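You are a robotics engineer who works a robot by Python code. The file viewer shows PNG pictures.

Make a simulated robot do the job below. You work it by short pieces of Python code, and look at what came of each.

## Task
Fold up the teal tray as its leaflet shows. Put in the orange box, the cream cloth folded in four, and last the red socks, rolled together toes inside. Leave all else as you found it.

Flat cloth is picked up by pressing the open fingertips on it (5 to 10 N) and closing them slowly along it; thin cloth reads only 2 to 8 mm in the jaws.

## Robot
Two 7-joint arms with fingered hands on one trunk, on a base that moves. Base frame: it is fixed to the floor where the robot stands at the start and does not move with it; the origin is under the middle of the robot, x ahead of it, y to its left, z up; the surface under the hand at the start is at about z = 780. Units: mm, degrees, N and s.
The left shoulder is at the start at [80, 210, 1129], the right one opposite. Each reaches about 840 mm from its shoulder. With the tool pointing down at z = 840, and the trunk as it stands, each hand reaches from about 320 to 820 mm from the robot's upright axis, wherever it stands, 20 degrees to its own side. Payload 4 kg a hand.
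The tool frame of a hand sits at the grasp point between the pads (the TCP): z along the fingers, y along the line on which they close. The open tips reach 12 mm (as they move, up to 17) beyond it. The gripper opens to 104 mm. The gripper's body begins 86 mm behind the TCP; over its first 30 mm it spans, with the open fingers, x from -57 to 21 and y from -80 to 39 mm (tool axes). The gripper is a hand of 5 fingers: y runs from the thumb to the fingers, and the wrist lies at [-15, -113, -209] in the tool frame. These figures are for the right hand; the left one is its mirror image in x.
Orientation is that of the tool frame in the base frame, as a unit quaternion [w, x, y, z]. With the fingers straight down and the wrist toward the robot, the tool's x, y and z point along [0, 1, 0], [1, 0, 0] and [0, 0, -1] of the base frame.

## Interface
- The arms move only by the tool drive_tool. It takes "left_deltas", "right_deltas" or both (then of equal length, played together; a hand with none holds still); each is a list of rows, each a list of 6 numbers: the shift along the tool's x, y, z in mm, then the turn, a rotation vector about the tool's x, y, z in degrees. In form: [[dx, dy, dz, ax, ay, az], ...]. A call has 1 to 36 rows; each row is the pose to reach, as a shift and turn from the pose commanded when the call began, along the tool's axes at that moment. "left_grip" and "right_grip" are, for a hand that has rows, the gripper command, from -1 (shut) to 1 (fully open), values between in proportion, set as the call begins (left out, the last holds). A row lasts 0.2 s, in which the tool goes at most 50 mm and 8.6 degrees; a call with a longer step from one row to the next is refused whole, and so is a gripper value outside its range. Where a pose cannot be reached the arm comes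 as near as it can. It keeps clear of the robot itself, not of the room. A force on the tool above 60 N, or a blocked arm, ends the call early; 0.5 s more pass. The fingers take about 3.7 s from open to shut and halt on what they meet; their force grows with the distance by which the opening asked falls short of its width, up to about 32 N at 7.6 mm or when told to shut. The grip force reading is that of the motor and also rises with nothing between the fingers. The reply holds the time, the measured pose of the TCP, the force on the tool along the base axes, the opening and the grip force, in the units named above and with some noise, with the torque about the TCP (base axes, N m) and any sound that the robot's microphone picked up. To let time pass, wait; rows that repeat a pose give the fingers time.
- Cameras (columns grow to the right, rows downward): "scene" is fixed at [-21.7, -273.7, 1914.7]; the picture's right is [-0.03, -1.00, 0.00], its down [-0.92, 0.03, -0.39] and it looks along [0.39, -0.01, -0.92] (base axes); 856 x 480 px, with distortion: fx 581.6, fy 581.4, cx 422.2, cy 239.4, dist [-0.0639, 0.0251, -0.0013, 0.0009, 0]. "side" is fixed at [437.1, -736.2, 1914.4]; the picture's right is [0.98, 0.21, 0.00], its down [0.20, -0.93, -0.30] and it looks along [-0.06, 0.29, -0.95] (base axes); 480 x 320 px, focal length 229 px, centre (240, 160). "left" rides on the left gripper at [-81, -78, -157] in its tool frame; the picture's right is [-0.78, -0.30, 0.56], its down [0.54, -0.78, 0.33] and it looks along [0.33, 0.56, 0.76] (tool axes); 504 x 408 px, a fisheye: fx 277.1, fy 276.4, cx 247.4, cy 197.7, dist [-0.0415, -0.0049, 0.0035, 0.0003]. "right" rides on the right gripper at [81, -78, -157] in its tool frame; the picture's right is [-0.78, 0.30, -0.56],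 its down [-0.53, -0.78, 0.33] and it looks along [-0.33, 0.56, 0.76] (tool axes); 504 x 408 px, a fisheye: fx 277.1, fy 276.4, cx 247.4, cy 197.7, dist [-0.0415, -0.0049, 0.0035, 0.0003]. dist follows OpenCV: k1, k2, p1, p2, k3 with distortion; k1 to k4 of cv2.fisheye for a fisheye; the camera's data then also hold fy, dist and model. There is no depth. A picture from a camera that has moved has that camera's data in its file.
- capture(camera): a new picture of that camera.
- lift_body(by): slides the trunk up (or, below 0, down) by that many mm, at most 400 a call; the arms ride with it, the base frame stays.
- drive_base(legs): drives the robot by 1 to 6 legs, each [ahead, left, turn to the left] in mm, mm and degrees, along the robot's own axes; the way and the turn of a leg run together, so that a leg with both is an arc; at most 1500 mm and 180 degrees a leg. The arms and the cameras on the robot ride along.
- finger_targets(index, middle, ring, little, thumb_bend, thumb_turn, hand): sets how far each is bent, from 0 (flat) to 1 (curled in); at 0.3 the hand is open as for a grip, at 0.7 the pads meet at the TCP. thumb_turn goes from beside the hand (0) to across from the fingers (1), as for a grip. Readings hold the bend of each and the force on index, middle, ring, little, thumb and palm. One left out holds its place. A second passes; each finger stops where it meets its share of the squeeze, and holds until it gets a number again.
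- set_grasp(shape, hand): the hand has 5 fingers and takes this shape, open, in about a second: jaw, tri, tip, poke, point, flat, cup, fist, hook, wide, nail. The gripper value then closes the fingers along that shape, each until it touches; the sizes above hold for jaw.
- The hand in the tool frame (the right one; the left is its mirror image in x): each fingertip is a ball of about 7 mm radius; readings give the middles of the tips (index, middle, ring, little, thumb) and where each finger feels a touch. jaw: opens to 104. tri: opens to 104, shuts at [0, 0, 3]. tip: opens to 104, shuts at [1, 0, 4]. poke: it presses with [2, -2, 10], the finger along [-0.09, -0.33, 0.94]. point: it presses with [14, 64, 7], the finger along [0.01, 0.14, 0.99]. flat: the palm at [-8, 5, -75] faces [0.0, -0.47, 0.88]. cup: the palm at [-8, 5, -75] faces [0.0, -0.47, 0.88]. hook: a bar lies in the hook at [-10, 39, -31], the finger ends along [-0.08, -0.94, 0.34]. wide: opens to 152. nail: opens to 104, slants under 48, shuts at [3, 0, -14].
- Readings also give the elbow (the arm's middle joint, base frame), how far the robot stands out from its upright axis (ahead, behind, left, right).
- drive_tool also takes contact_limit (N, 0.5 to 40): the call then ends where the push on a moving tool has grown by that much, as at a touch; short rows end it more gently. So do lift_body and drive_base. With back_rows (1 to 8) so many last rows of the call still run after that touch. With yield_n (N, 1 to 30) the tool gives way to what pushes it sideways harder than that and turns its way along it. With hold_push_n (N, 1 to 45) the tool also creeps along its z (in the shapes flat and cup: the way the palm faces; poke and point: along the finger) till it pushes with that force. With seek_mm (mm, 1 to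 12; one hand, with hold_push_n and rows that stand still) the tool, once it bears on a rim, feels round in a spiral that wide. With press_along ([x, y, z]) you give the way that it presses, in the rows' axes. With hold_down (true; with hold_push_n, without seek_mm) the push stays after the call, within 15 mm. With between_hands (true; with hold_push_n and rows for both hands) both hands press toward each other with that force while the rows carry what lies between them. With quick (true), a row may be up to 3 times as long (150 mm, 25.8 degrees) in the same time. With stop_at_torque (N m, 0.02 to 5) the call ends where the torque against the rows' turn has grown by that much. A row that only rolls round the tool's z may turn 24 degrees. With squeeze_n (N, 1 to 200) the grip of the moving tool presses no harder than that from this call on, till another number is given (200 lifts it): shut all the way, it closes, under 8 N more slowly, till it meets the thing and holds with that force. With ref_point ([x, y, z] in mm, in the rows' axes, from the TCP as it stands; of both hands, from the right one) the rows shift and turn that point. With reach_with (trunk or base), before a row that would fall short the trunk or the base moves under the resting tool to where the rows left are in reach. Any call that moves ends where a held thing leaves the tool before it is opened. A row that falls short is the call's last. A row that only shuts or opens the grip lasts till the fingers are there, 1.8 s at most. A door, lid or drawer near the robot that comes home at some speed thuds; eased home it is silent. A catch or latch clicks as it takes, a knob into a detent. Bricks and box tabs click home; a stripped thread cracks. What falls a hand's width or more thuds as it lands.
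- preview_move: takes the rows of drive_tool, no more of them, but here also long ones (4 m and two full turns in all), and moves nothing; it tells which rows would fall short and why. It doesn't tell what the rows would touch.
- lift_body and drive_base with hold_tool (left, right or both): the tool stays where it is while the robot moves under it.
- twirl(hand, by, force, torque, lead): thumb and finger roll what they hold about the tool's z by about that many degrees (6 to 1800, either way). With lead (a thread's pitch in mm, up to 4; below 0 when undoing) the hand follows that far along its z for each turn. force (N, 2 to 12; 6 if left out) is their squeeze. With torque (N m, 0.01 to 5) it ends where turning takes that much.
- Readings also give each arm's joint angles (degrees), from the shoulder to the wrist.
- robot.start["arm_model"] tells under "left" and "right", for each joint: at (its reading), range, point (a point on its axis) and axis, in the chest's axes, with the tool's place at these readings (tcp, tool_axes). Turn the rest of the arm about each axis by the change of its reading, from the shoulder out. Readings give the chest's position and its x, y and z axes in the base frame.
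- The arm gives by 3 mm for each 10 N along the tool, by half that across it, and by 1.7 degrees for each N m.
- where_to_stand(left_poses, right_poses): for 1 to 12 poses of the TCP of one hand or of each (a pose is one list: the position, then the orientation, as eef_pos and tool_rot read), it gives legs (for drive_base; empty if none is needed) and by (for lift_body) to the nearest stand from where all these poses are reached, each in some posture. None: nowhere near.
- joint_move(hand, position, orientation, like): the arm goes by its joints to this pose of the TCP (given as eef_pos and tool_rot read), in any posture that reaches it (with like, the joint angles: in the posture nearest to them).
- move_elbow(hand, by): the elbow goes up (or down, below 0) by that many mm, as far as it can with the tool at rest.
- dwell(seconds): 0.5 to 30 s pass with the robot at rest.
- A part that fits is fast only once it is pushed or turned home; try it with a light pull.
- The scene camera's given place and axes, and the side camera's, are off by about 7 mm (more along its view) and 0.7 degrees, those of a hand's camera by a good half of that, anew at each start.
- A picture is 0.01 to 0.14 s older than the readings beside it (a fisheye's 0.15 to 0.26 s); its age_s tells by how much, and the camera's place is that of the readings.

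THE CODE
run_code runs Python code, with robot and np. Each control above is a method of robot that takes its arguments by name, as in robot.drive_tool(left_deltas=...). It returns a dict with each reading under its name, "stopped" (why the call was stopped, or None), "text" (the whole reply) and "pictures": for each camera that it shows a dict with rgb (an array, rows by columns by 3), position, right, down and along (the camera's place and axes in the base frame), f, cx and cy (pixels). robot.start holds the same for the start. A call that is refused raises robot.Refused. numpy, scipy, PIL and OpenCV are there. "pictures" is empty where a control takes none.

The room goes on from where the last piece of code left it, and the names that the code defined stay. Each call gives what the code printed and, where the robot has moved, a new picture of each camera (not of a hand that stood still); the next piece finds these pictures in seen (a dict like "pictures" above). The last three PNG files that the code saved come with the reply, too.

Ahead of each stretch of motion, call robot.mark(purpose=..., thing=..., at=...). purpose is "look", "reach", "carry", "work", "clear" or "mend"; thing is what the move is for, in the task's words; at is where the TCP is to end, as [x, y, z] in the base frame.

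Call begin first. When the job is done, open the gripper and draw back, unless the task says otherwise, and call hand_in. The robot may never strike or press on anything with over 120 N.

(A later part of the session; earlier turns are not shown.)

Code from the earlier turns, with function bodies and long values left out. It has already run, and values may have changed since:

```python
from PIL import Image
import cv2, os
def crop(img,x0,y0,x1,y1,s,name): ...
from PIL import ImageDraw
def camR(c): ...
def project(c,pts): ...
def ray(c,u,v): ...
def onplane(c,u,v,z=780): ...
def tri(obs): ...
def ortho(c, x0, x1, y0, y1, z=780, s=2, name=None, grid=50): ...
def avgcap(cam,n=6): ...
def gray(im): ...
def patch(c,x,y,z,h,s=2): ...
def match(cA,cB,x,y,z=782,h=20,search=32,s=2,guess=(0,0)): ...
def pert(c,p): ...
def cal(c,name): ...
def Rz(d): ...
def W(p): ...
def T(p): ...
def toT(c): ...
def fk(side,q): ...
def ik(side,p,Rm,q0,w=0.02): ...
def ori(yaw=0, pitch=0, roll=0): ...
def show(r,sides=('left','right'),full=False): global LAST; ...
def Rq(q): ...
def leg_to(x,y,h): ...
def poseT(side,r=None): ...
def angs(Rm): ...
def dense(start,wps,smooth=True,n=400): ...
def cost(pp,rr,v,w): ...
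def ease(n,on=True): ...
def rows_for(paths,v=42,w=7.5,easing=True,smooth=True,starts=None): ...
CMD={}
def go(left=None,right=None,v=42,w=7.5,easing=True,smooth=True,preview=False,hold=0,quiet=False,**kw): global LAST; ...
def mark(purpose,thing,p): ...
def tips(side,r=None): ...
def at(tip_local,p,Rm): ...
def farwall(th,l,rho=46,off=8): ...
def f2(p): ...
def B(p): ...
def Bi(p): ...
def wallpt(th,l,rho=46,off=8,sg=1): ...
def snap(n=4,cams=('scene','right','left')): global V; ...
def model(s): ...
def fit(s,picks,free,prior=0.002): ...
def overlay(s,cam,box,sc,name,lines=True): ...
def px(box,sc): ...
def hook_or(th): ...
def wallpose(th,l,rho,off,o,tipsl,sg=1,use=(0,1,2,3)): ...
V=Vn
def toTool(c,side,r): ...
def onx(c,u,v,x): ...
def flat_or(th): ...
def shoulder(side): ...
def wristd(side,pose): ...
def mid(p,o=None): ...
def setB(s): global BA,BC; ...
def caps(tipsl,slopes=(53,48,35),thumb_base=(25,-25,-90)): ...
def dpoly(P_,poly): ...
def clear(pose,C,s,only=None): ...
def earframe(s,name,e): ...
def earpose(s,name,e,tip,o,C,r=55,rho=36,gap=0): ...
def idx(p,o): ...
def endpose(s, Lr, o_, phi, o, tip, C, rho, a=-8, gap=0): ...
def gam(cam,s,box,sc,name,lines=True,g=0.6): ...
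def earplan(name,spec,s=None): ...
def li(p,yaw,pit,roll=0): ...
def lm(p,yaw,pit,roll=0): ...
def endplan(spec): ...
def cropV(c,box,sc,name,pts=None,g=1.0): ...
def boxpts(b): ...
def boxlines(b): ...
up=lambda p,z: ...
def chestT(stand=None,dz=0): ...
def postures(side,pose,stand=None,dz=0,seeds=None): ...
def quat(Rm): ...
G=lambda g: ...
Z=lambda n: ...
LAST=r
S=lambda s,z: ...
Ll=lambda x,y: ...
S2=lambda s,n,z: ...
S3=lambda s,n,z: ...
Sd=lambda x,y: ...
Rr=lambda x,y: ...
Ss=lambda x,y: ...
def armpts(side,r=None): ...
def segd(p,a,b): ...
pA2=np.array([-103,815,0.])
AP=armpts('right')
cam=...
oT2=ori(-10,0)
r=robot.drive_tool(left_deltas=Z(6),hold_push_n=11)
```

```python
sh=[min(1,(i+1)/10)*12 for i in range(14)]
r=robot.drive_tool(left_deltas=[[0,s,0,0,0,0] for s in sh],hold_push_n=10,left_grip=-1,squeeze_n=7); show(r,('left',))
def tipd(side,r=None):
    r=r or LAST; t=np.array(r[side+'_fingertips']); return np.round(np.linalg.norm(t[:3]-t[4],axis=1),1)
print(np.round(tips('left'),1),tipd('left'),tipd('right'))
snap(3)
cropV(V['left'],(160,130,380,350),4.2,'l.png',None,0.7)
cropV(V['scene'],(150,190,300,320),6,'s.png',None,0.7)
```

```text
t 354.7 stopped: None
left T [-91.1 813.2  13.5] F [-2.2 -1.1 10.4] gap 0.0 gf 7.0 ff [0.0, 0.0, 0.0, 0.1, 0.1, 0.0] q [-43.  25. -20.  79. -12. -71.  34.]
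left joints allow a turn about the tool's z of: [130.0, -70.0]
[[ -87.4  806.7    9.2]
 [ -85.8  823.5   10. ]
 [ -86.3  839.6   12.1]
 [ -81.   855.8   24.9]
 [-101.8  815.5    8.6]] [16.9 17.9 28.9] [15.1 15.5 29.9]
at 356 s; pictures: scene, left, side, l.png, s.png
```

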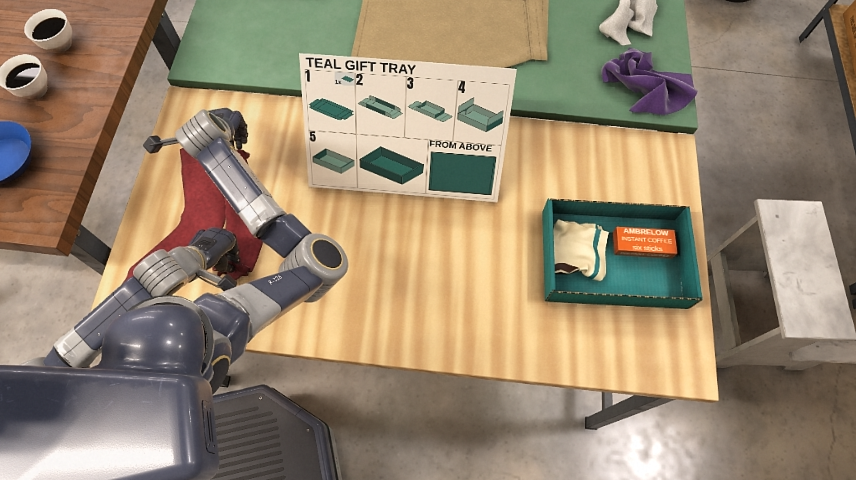

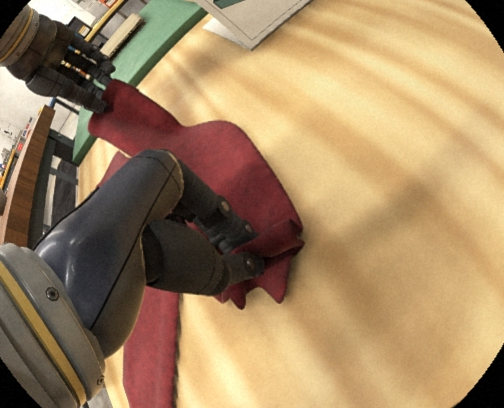

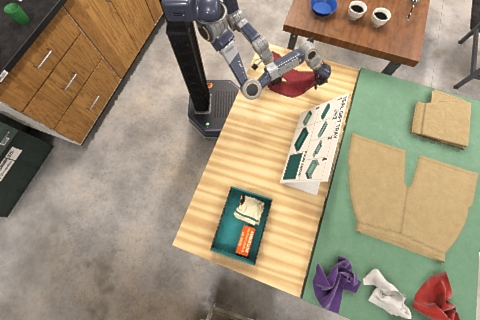

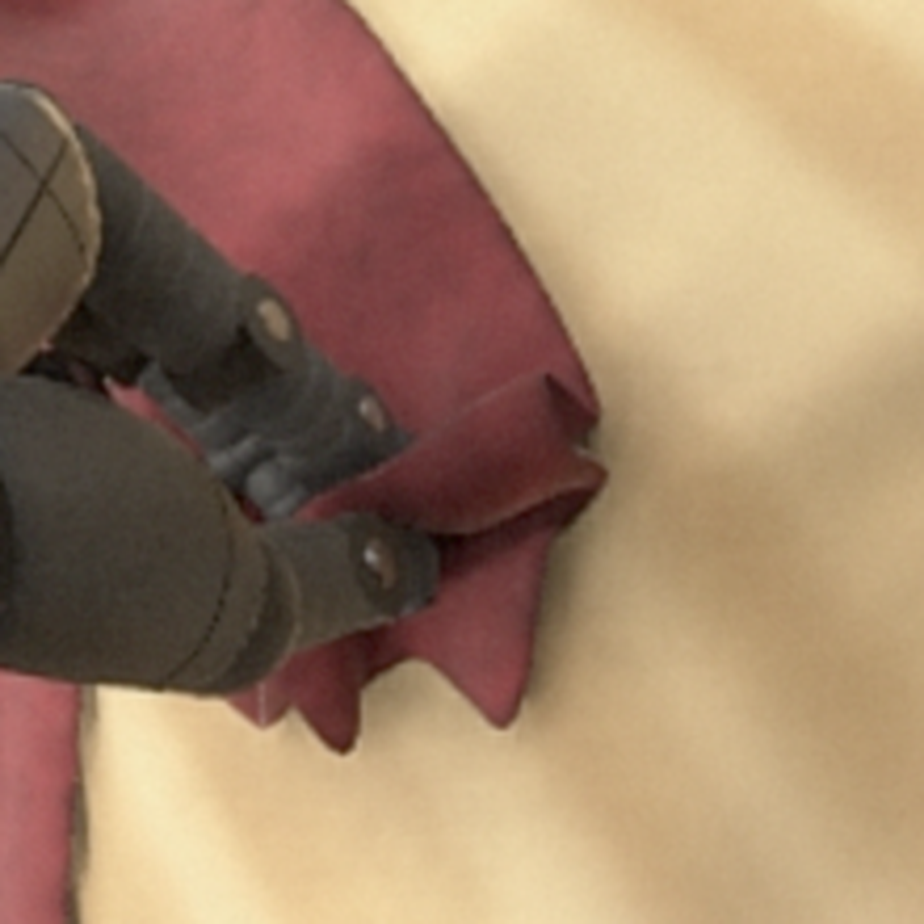

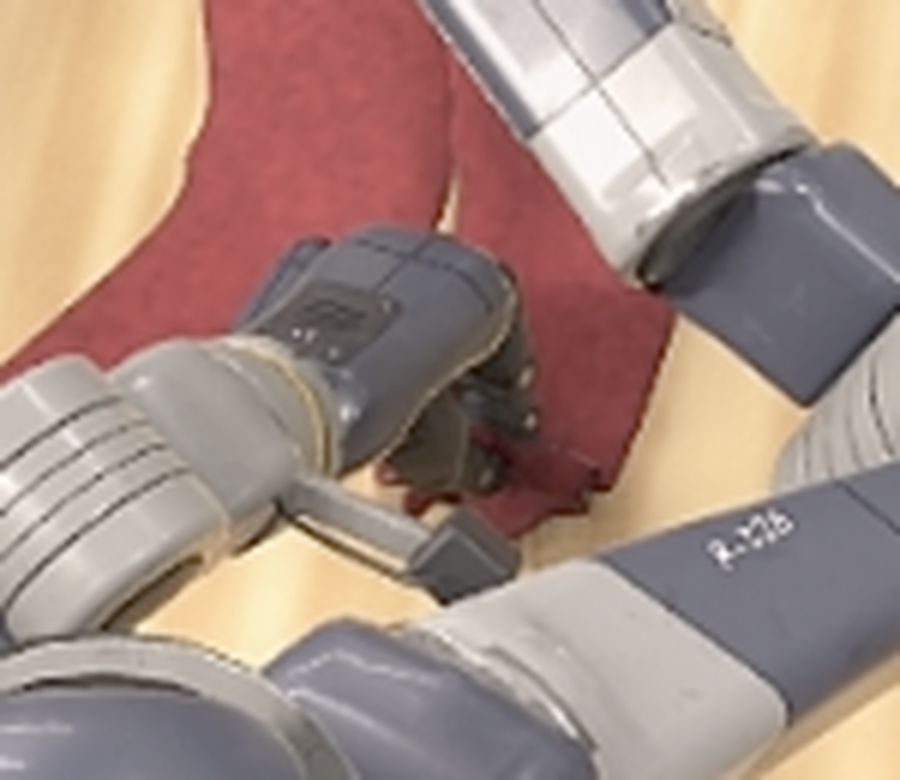

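```python
LB=np.array([-108.6,972.3,0])
mark('carry','red socks',up(LB,18))
r=robot.drive_tool(left_deltas=[[0,0,-1,0,0,0],[0,0,-2.5,0,0,0]],left_grip=-1,squeeze_n=18); CMD.clear()
Lp=[([-92,815,42],ori(-13,0)),([-97,842,88],ori(-24,0)),([-104,905,102],ori(-34,0))]
Rp=[([135,860,97],ori(18.5,0)),([135,866,100],ori(18.5,0)),([136,885,102],ori(19,0))]
r=go(left=Lp,right=Rp,v=18); print(tipd('left'),tipd('right'))
snap(3)
cropV(V['right'],(0,100,350,408),2.8,'r.png',None,0.7)
cropV(V['left'],(60,40,400,380),2.8,'l.png',None,0.7)
cropV(V['scene'],(100,110,340,330),4,'s.png',None,0.9)
```

```text
t 358.7 stopped: None
left T [-104.7  905.3  100.4] F [ 0.9 -1.9  3. ] gap 0.0 gf 17.9 ff [0.0, 0.1, 0.1, 0.0, 0.0, 0.0] q [-26.  23. -15. 100.  13. -86.  -9.]
right T [136.3 885.2 102. ] F [ 0.7 -0.1  1.8] gap 0.0 gf 17.8 ff [0.0, 0.0, 0.0, 0.0, 0.1, 0.0] q [ 37.  54. -65.  79.  29. -70.  31.]
left joints allow a turn about the tool's z of: [130.0, -130.0]
right joints allow a turn about the tool's z of: [110.0, -100.0]
[15.  14.4 27.6] [15.1 15.5 29.9]
at 359 s; pictures: scene, right, left, side, r.png, l.png, s.png
```

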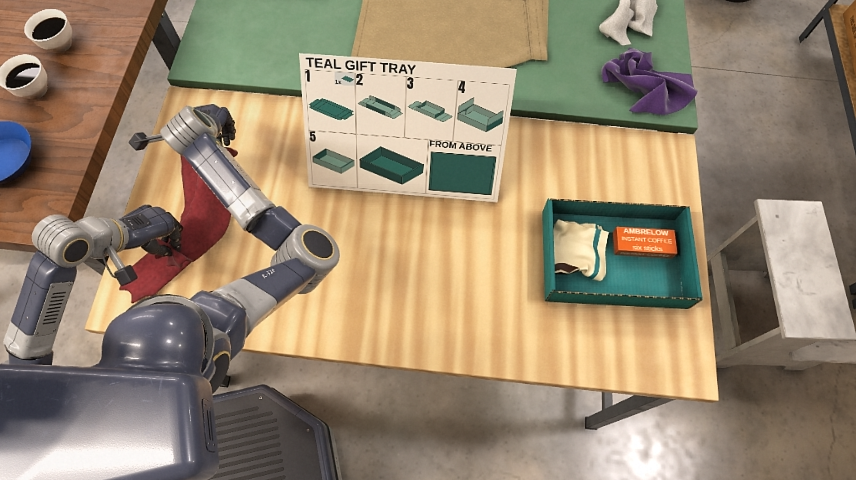

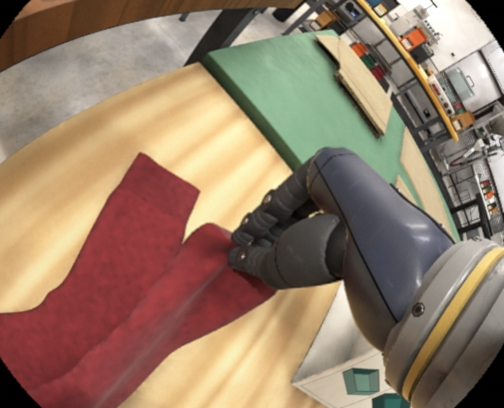

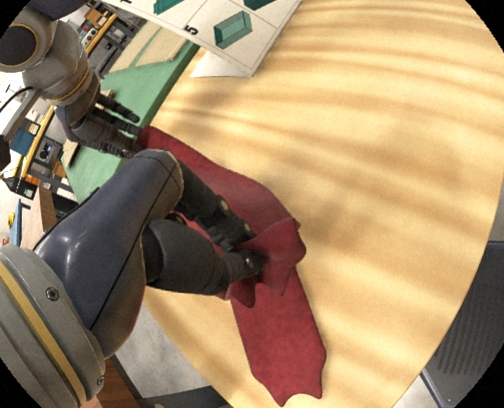

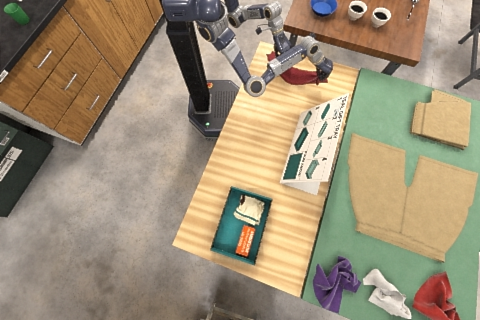

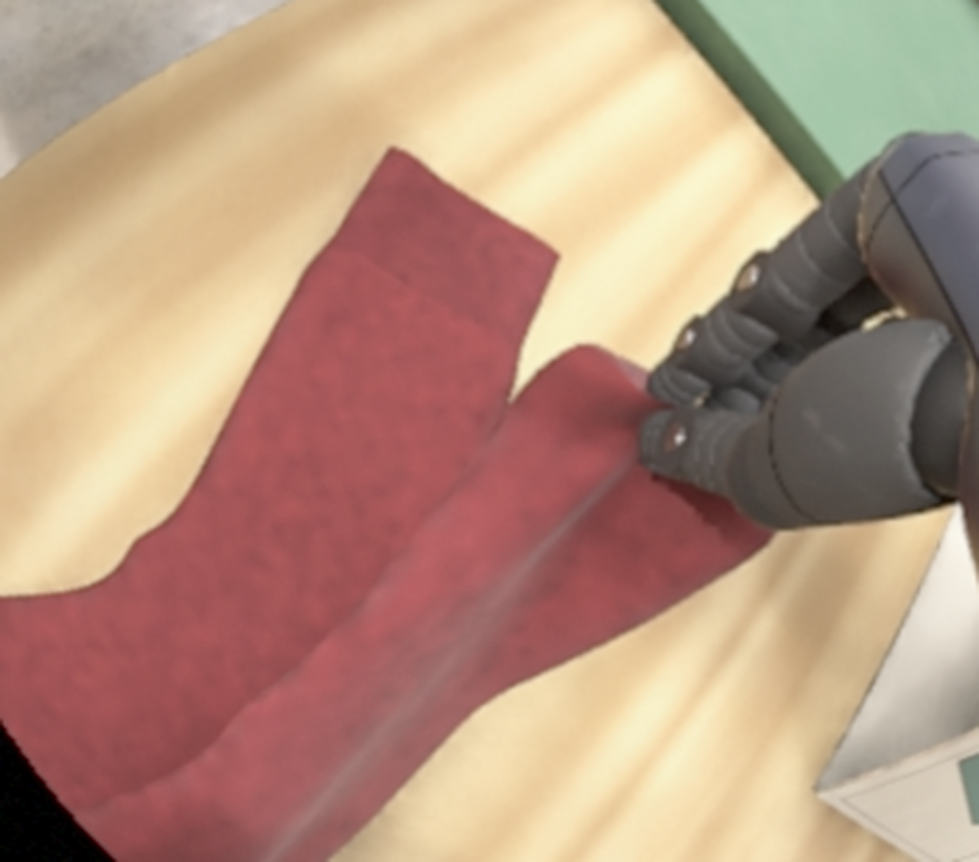

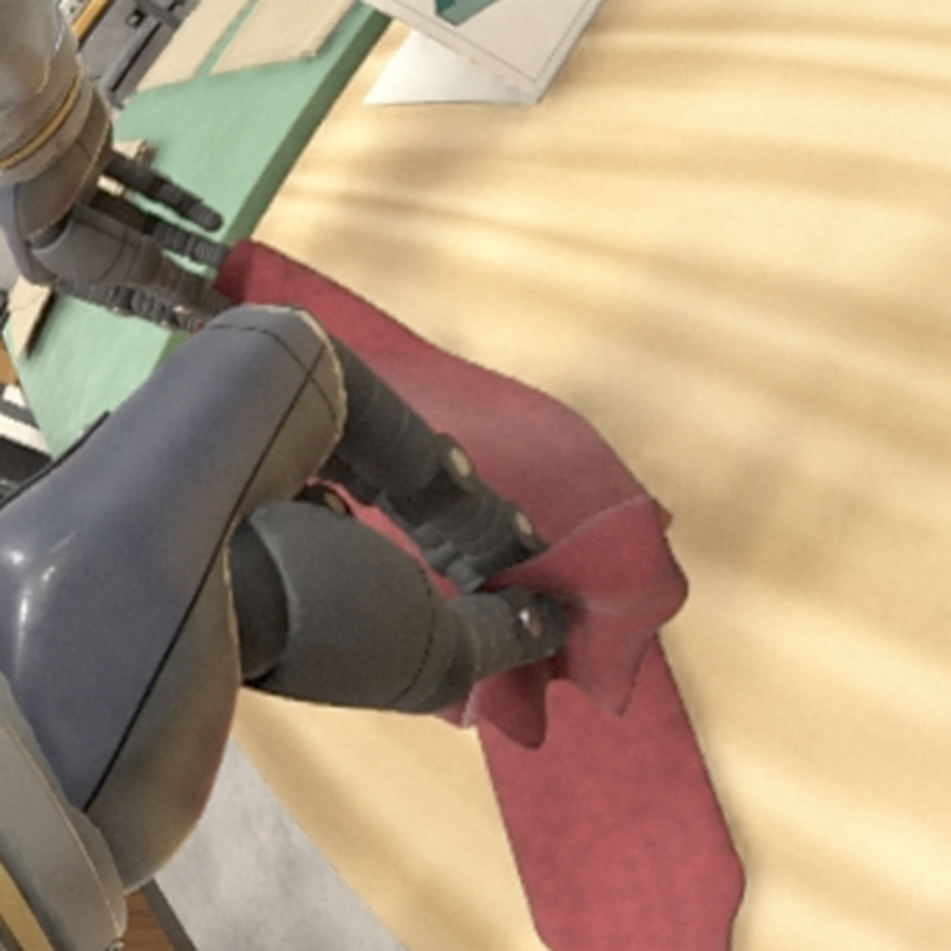

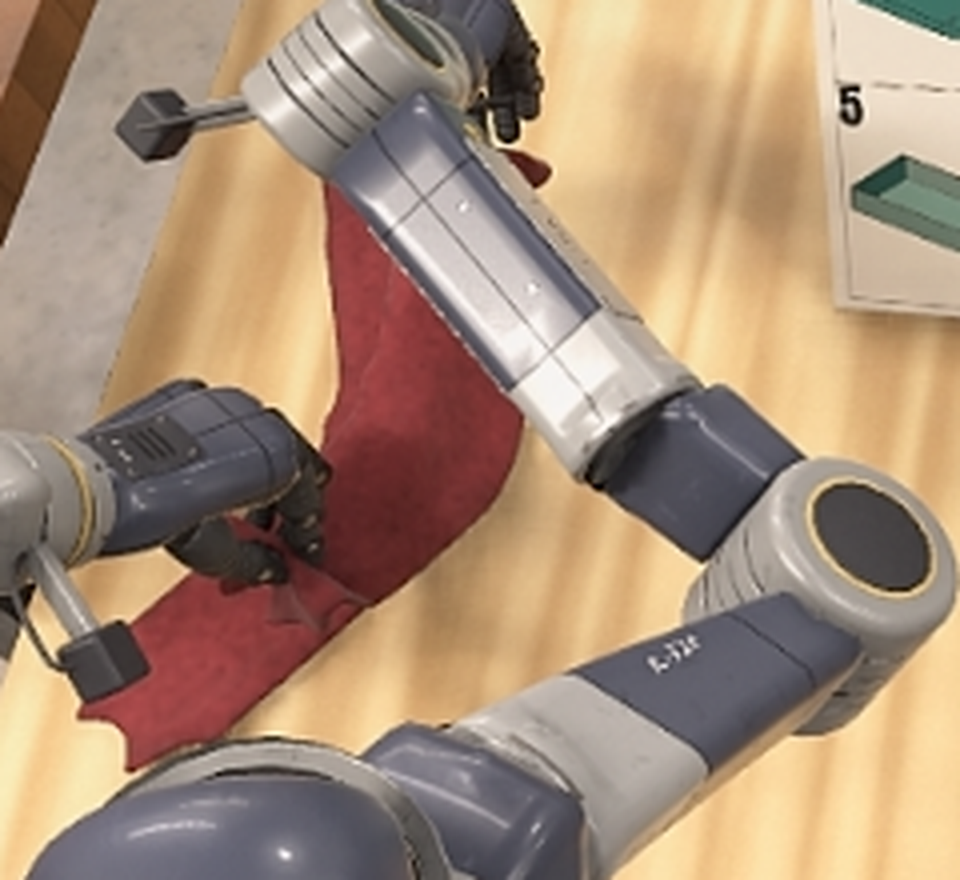

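```python
Lp=[([-108,935,86],ori(-36,-5)),([-114,963,56],ori(-37,-10)),([-113,975,36],ori(-37,-10)),([-108.6,972.5,23],ori(-37,-6))]
Rp=[([137,916,86],ori(19.5,0)),([138,943,56],ori(20,0)),([139,954,36],ori(20.4,0)),([139,956.5,23],ori(20.4,0))]
r=go(left=Lp,right=Rp,v=13); print(tipd('left'),tipd('right'))
snap(3)
cropV(V['right'],(0,100,350,408),2.8,'r.png',None,0.7)
cropV(V['left'],(60,40,400,380),2.8,'l.png',None,0.7)
cropV(V['scene'],(100,110,340,330),4,'s.png',None,0.9)
```

```text
t 361.7 stopped: None
left T [-109.8  973.8   22.3] F [-0.7  0.8  3.3] gap 0.0 gf 18.6 ff [0.0, 0.0, 0.0, 0.1, 0.1, 0.1] q [-18.  17. -13.  93.  16. -81. -24.]
right T [139.4 956.9  23.1] F [-2.3 -1.1  2.1] gap 0.0 gf 17.9 ff [0.0, 0.0, 0.0, 0.1, 0.0, 0.1] q [ 23.  51. -66.  62.  24. -58.  37.]
left joints allow a turn about the tool's z of: [120.0, -120.0]
right joints allow a turn about the tool's z of: [80.0, -80.0]
[15.  14.4 27.6] [15.1 15.5 29.9]
at 362 s; pictures: scene, right, left, side, r.png, l.png, s.png
```

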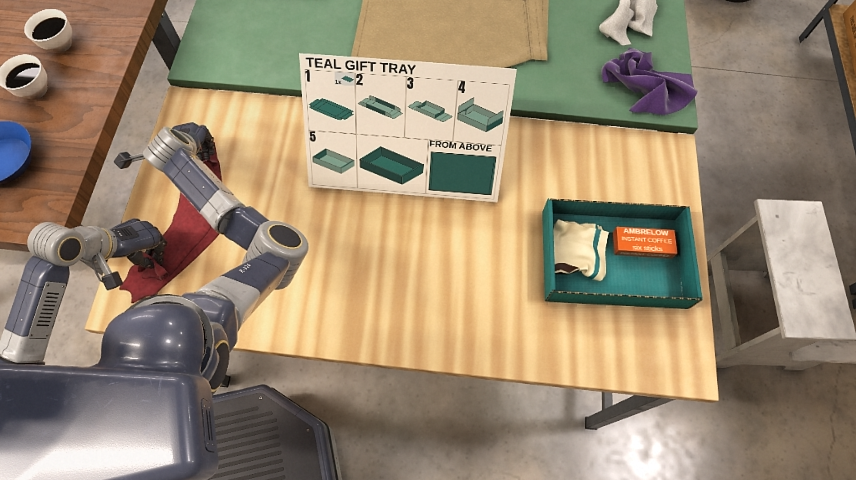

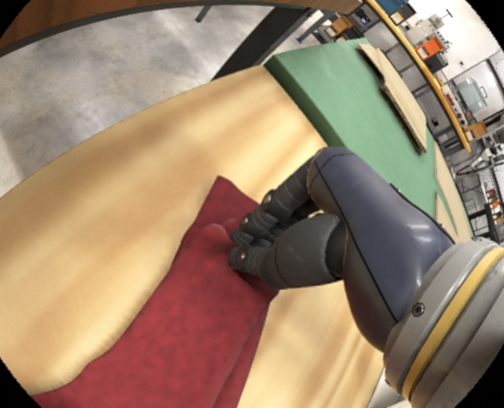

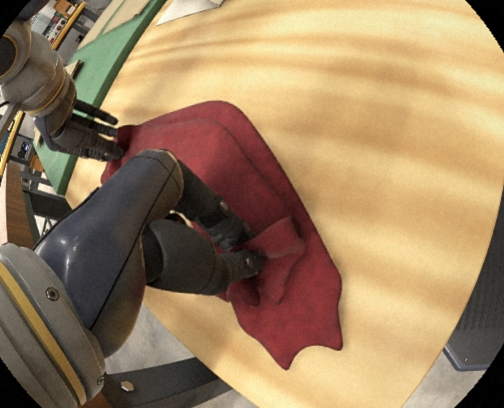

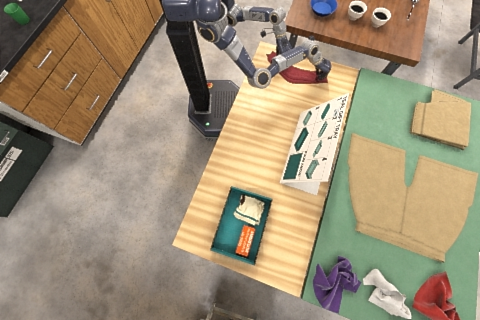

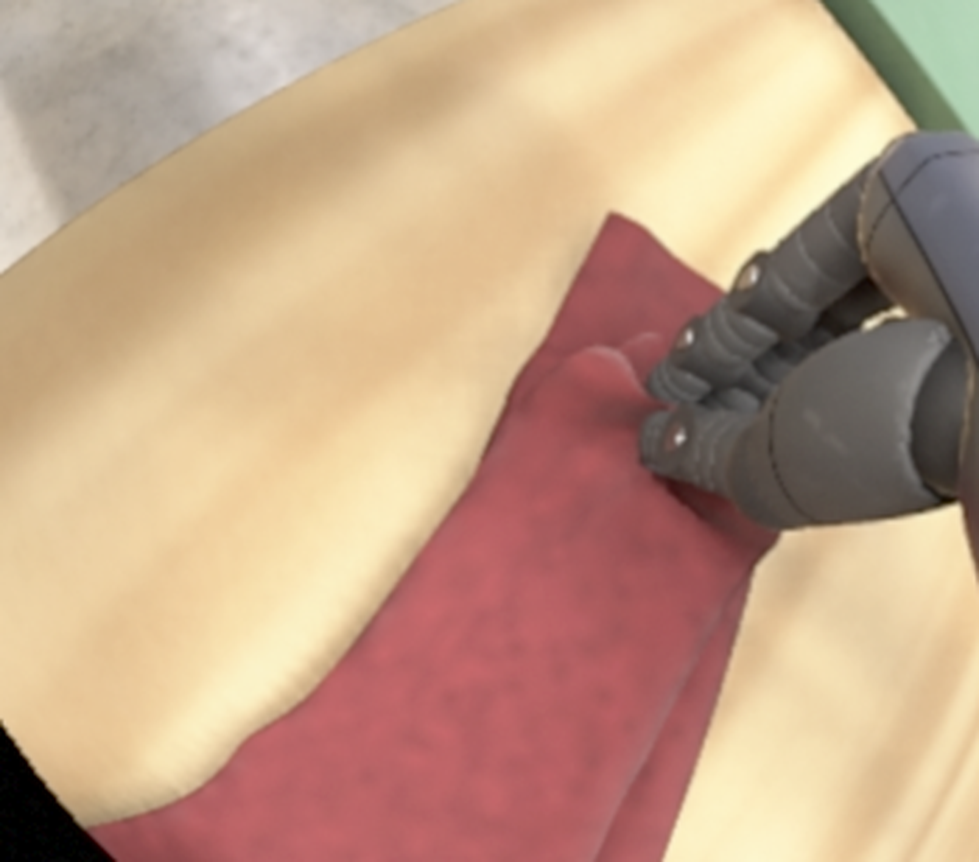

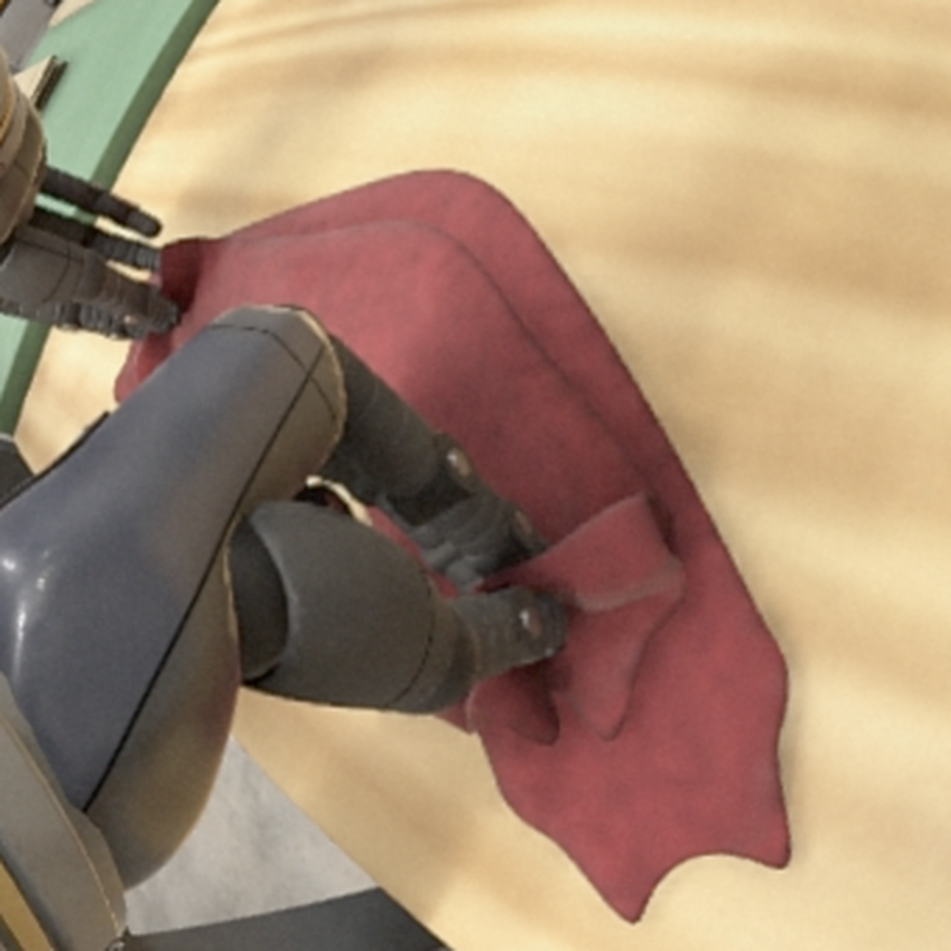

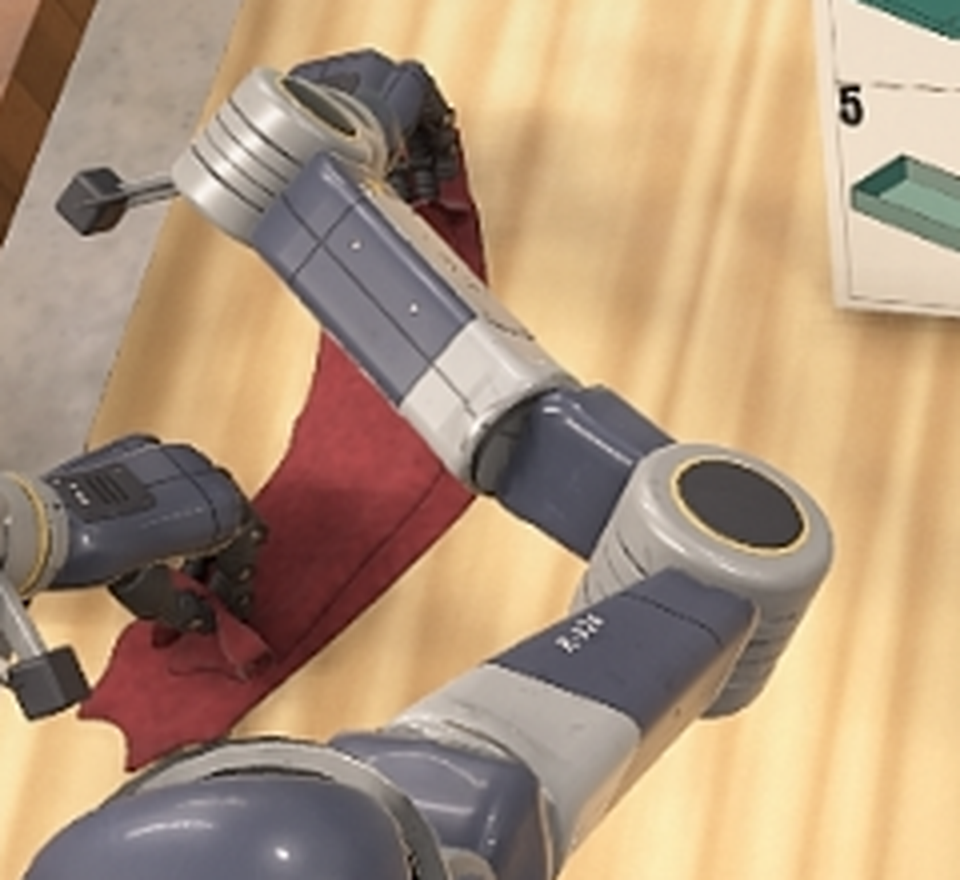

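```python
mark('clear','red socks',[-150,1000,70])
r=go(left=[([-109,966,21],ori(-37,-3))],right=[([138,951,21],ori(20.4,0))],v=5,quiet=True)
r=go(left=[([-116,971,21],ori(-37,0)),([-122,975,24],ori(-37,0))],right=[([142,952.5,21],ori(20.4,0)),([146,954,24],ori(20.4,0))],v=3,left_grip=G(50),right_grip=G(36),hold=1,quiet=True)
r=go(left=[([-135,984,45],ori(-36,0)),([-152,998,62],ori(-35.5,0))],right=[([135,935,70],ori(20,0)),([60,840,120],ori(15,0))],v=25)
snap(4)
cropV(V['right'],(0,100,350,408),2.8,'r.png',None,0.7)
cropV(V['left'],(120,60,400,380),3,'l.png',None,0.7)
cropV(V['scene'],(100,110,340,330),4,'s.png',None,0.9)
```

```text
t 367.1 stopped: None
left T [-152.4  998.9   61.4] F [ 1.3 -1.6  1.3] gap 49.4 gf 0.1 ff [0.1, 0.0, 0.0, 0.0, 0.0, 0.0] q [-14.   7. -10. 110.  19. -85. -28.]
right T [ 60.5 840.8 120. ] F [-1.4 -1.   0.2] gap 36.9 gf 0.0 ff [0.1, 0.1, 0.0, 0.1, 0.0, 0.0] q [ 50.  45. -70. 101.  24. -82.  35.]
left joints allow a turn about the tool's z of: [190.0, -100.0]
right joints allow a turn about the tool's z of: [60.0, -190.0]
at 367 s; pictures: scene, right, left, side, r.png, l.png, s.png
```

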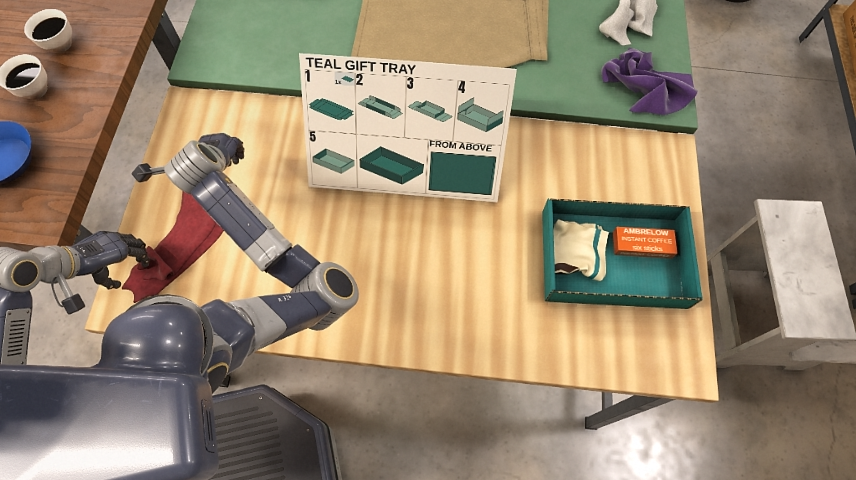

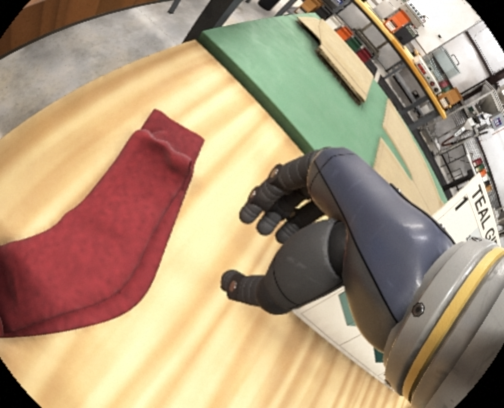

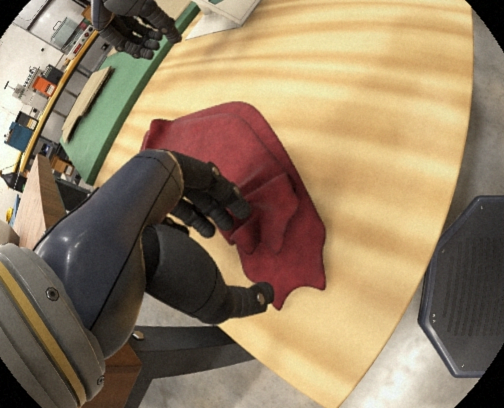

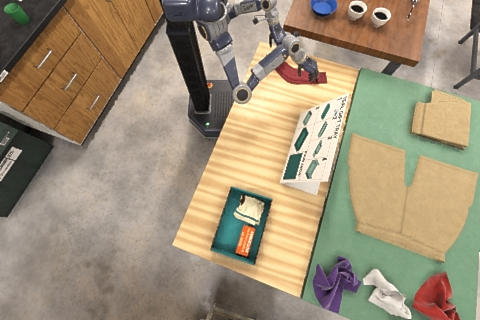

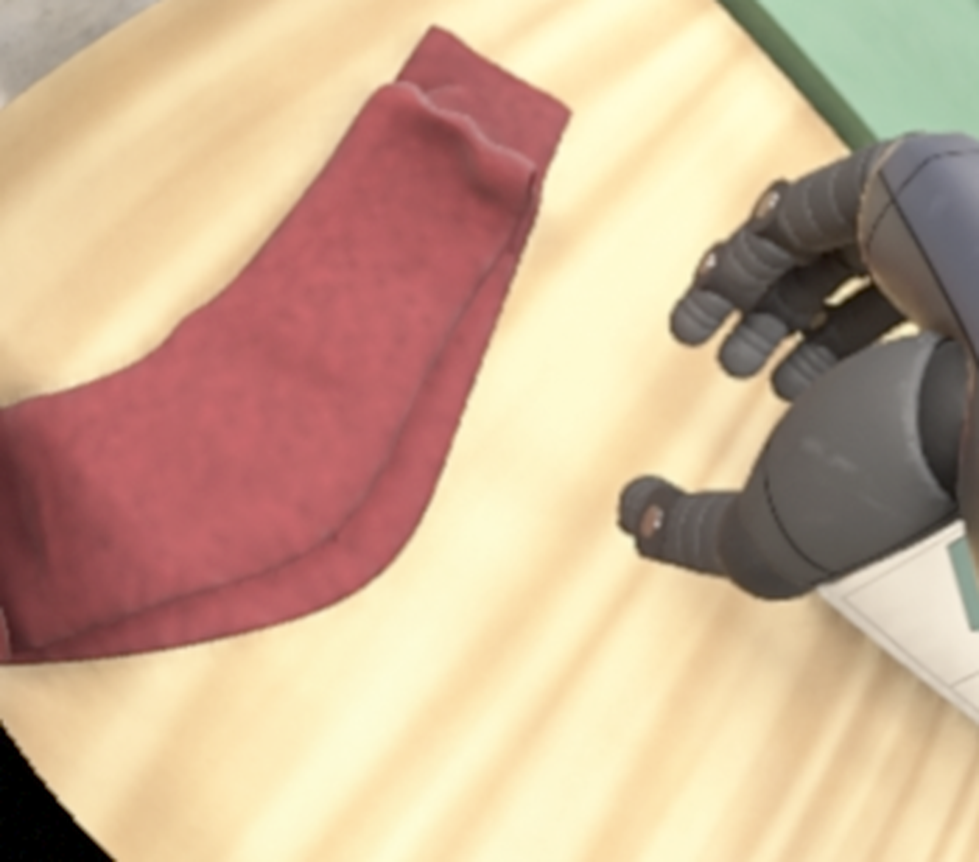

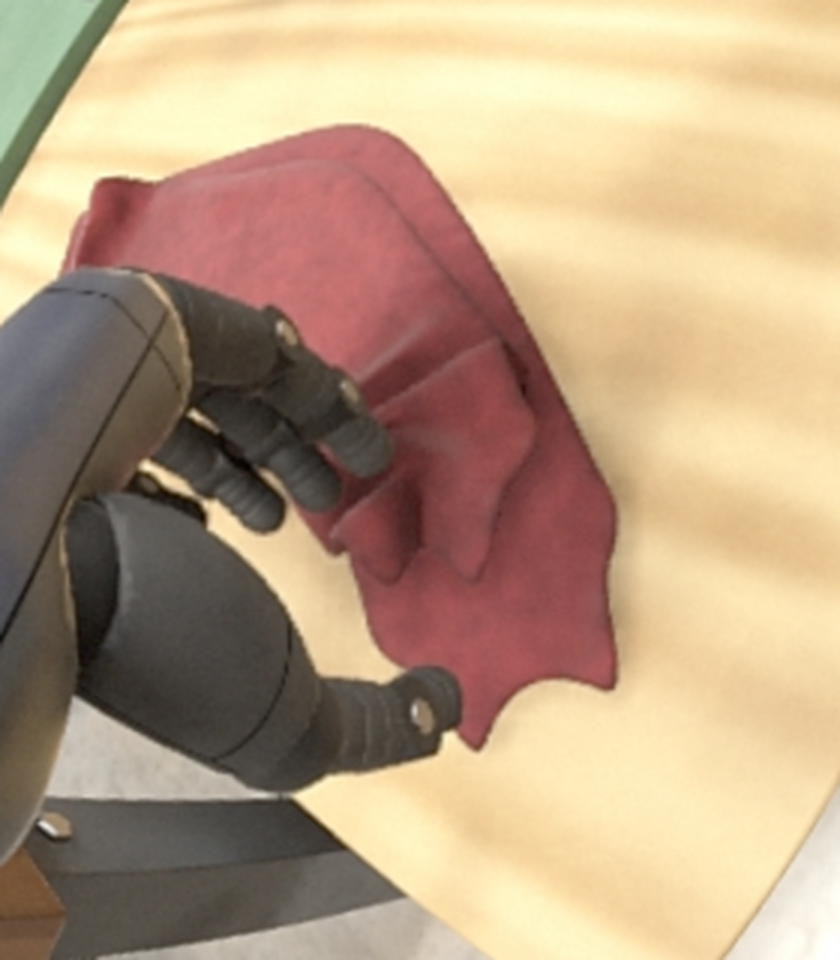

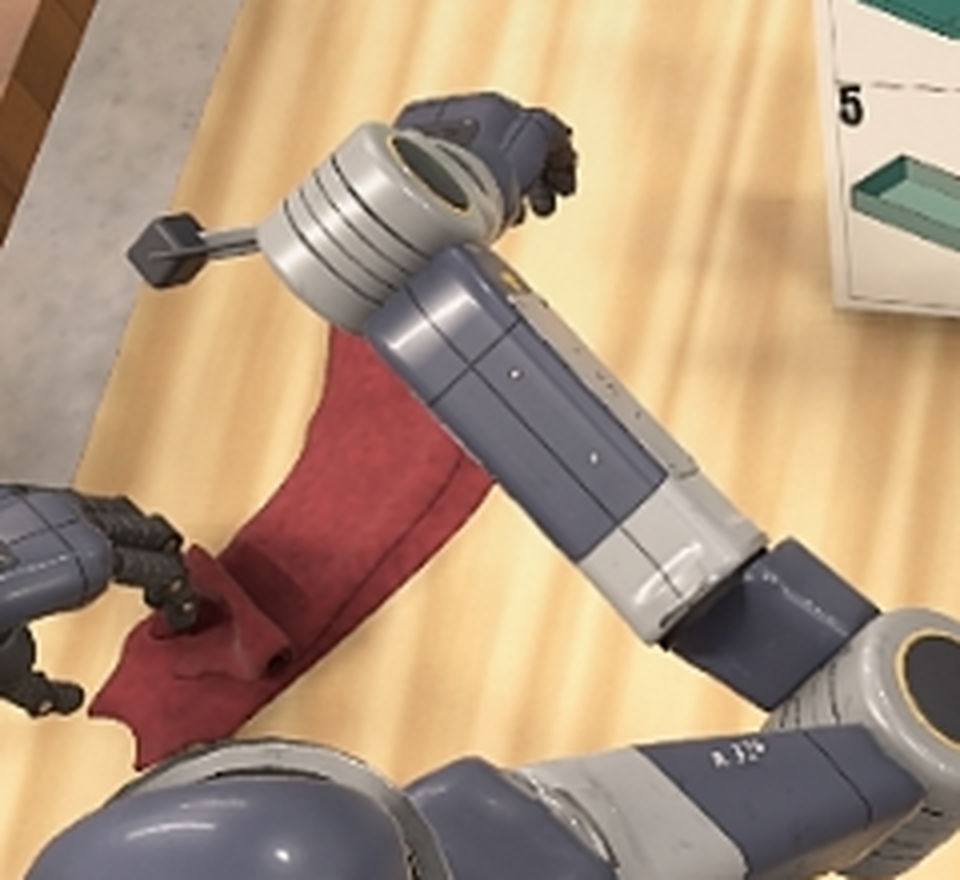

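```python
snap(8)
dB=np.array([np.cos(np.radians(-35.5)),np.sin(np.radians(-35.5)),0]); nB=np.array([-dB[1],dB[0],0]); O=np.array([-185,1025,0.])
SB=lambda s,n,z: O+dB*s+nB*n+[0,0,z]
SBi=lambda p: np.array([(p-O)@dB,(p-O)@nB,p[2]])
def orthoS(c,s0,s1,n0,n1,z,sc,name,grid=10,g=0.6,O_=None,d_=None):
    O_=O if O_ is None else O_; d_=dB if d_ is None else d_; n_=np.array([-d_[1],d_[0],0])
    Wd=int((n1-n0)*sc);H=int((s1-s0)*sc)
    nn,ss=np.meshgrid(n1-np.arange(Wd)/sc,s1-np.arange(H)/sc)
    pts=O_+ss.reshape(-1,1)*d_+nn.reshape(-1,1)*n_+[0,0,z]
    uv=project(c,pts).astype(np.float32)
    im=cv2.remap(c['rgb'],uv[:,0].reshape(H,Wd),uv[:,1].reshape(H,Wd),cv2.INTER_CUBIC)
    I=Image.fromarray((255*(im/255.)**g).astype(np.uint8)); d=ImageDraw.Draw(I)
    for s in range(int(np.ceil(s0/grid))*grid,int(s1)+1,grid):
        d.text((2,(s1-s)*sc-5),str(s),fill=(0,0,255))
        for n in range(int(np.ceil(n0/grid))*grid,int(n1)+1,grid):
            x,y=(n1-n)*sc,(s1-s)*sc; d.point([(x,y),(x+1,y),(x,y+1),(x+1,y+1)],fill=(0,255,255))
    for n in range(int(np.ceil(n0/grid))*grid,int(n1)+1,grid): d.text(((n1-n)*sc-6,2),str(n),fill=(0,0,255))
    I.save(name)
orthoS(V['left'],-20,160,-70,70,4,5.5,'o1.png')
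orthoS(V['scene'],-20,160,-70,70,4,5.5,'o2.png')
Ll=lambda x,y:(V['left'],120+x/3-.5,60+y/3-.5); Ss=lambda x,y:(V['scene'],100+x/4-.5,110+y/4-.5)
for n,L in [('ridge R top',[Ll(500,338),Ss(288,645)]),('A side R',[Ll(535,432),Ss(245,680)]),('A tip R',[Ll(475,580),Ss(175,678)]),('B tip R',[Ll(615,688),Ss(140,770)]),('B tip L',[Ll(478,750),Ss(90,712)])]:
    p,e=tri(L); print(n,np.round(SBi(p),1),np.round(e,1))
cropV(V['left'],(200,150,340,320),6,'l.png',None,0.55)
```

```text
ridge R top [101.  -43.1  25.3] [0.2 0.2]
A side R [ 73.2 -37.9  18.3] [0.2 0.2]
A tip R [48.3 -0.9  6.1] [0.8 0.8]
B tip R [  3.2 -22.5  -4.8] [0. 0.]
B tip L [ 4.4 24.  -5.8] [0.1 0.1]
at 367 s; pictures: o1.png, o2.png, l.png
```

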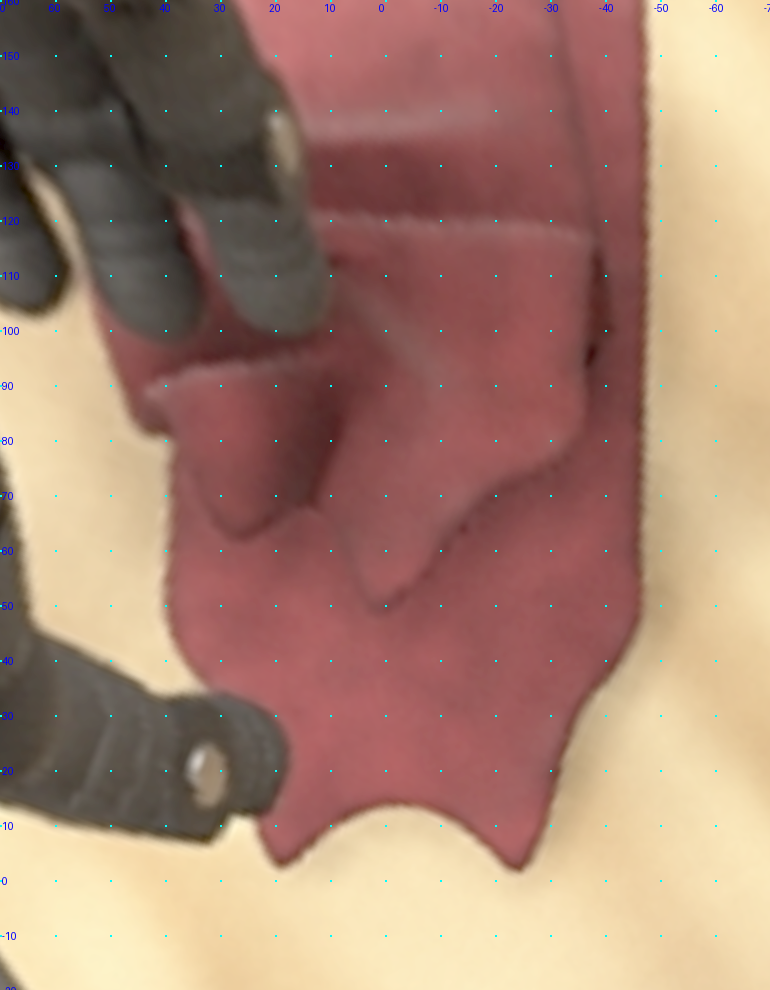

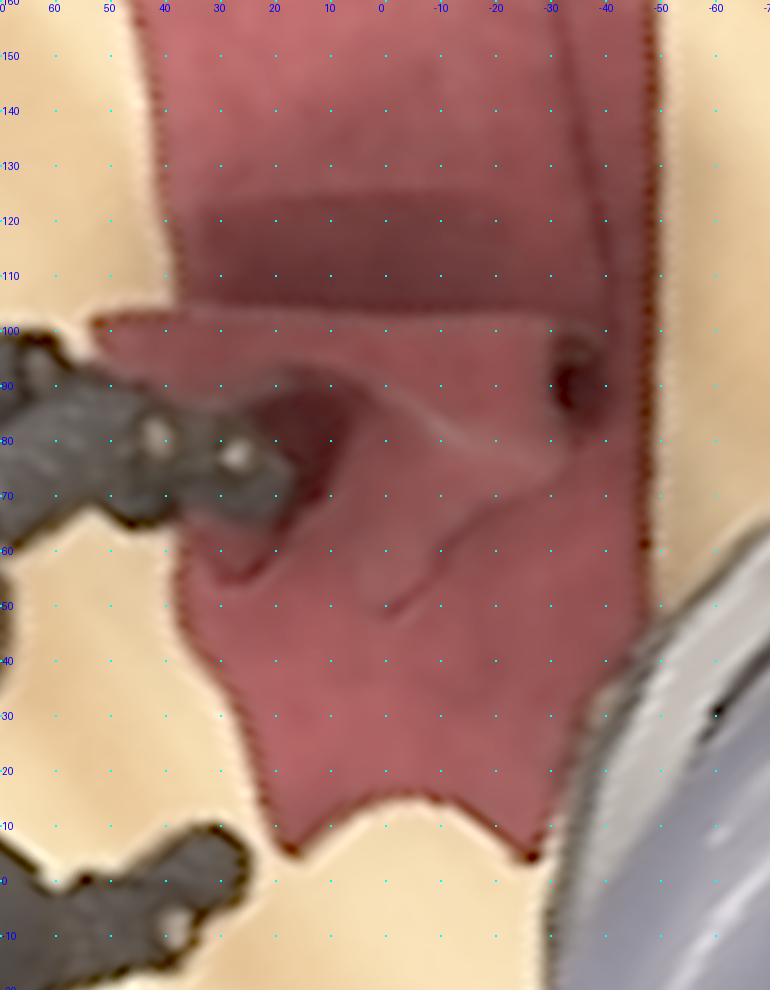

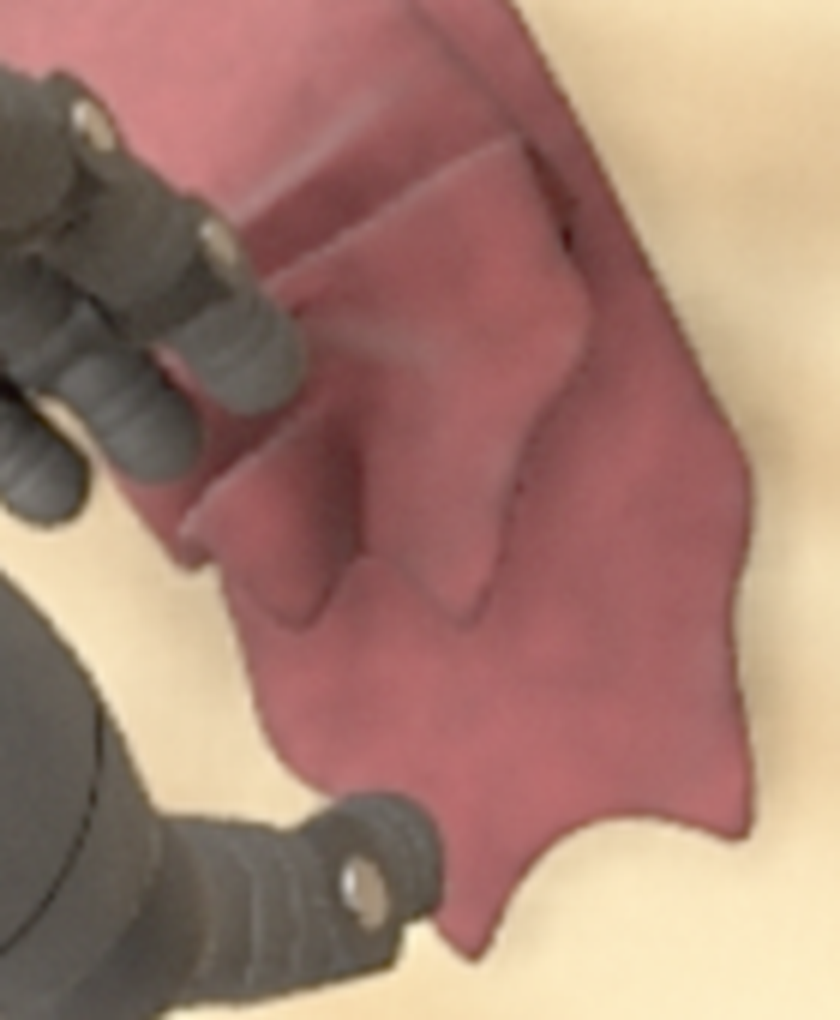

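```python
oS=ori(-35.5,2)
mark('reach','red socks',SB(29,-3,13))
r=go(left=[(SB(29,-3,36),oS),(SB(29,-3,16),oS)],v=14,left_grip=G(35),hold=1,quiet=True)
r=robot.drive_tool(left_deltas=Z(6),hold_push_n=12); CMD.pop('left',None); show(r,('left',))
print(np.round([SBi(p) for p in tips('left')],1))
snap(3)
cropV(V['left'],(190,150,350,330),5.5,'l.png',None,0.55)
```

```text
t 370.3 stopped: None
left T [-163.  1006.7   13.2] F [-3.3  1.1 13. ] gap 34.4 gf 0.0 ff [0.1, 0.0, 0.1, 0.0, 7.7, 0.1] q [-12.  -1.  -8. 106.  22. -73. -36.]
left joints allow a turn about the tool's z of: [190.0, -120.0]
[[53.2 -8.9 10. ]
 [53.7  9.8  9.8]
 [53.9 24.9 13.6]
 [54.6 40.9 25.8]
 [ 3.3 -3.4  9.4]]
at 370 s; pictures: scene, left, side, l.png
```

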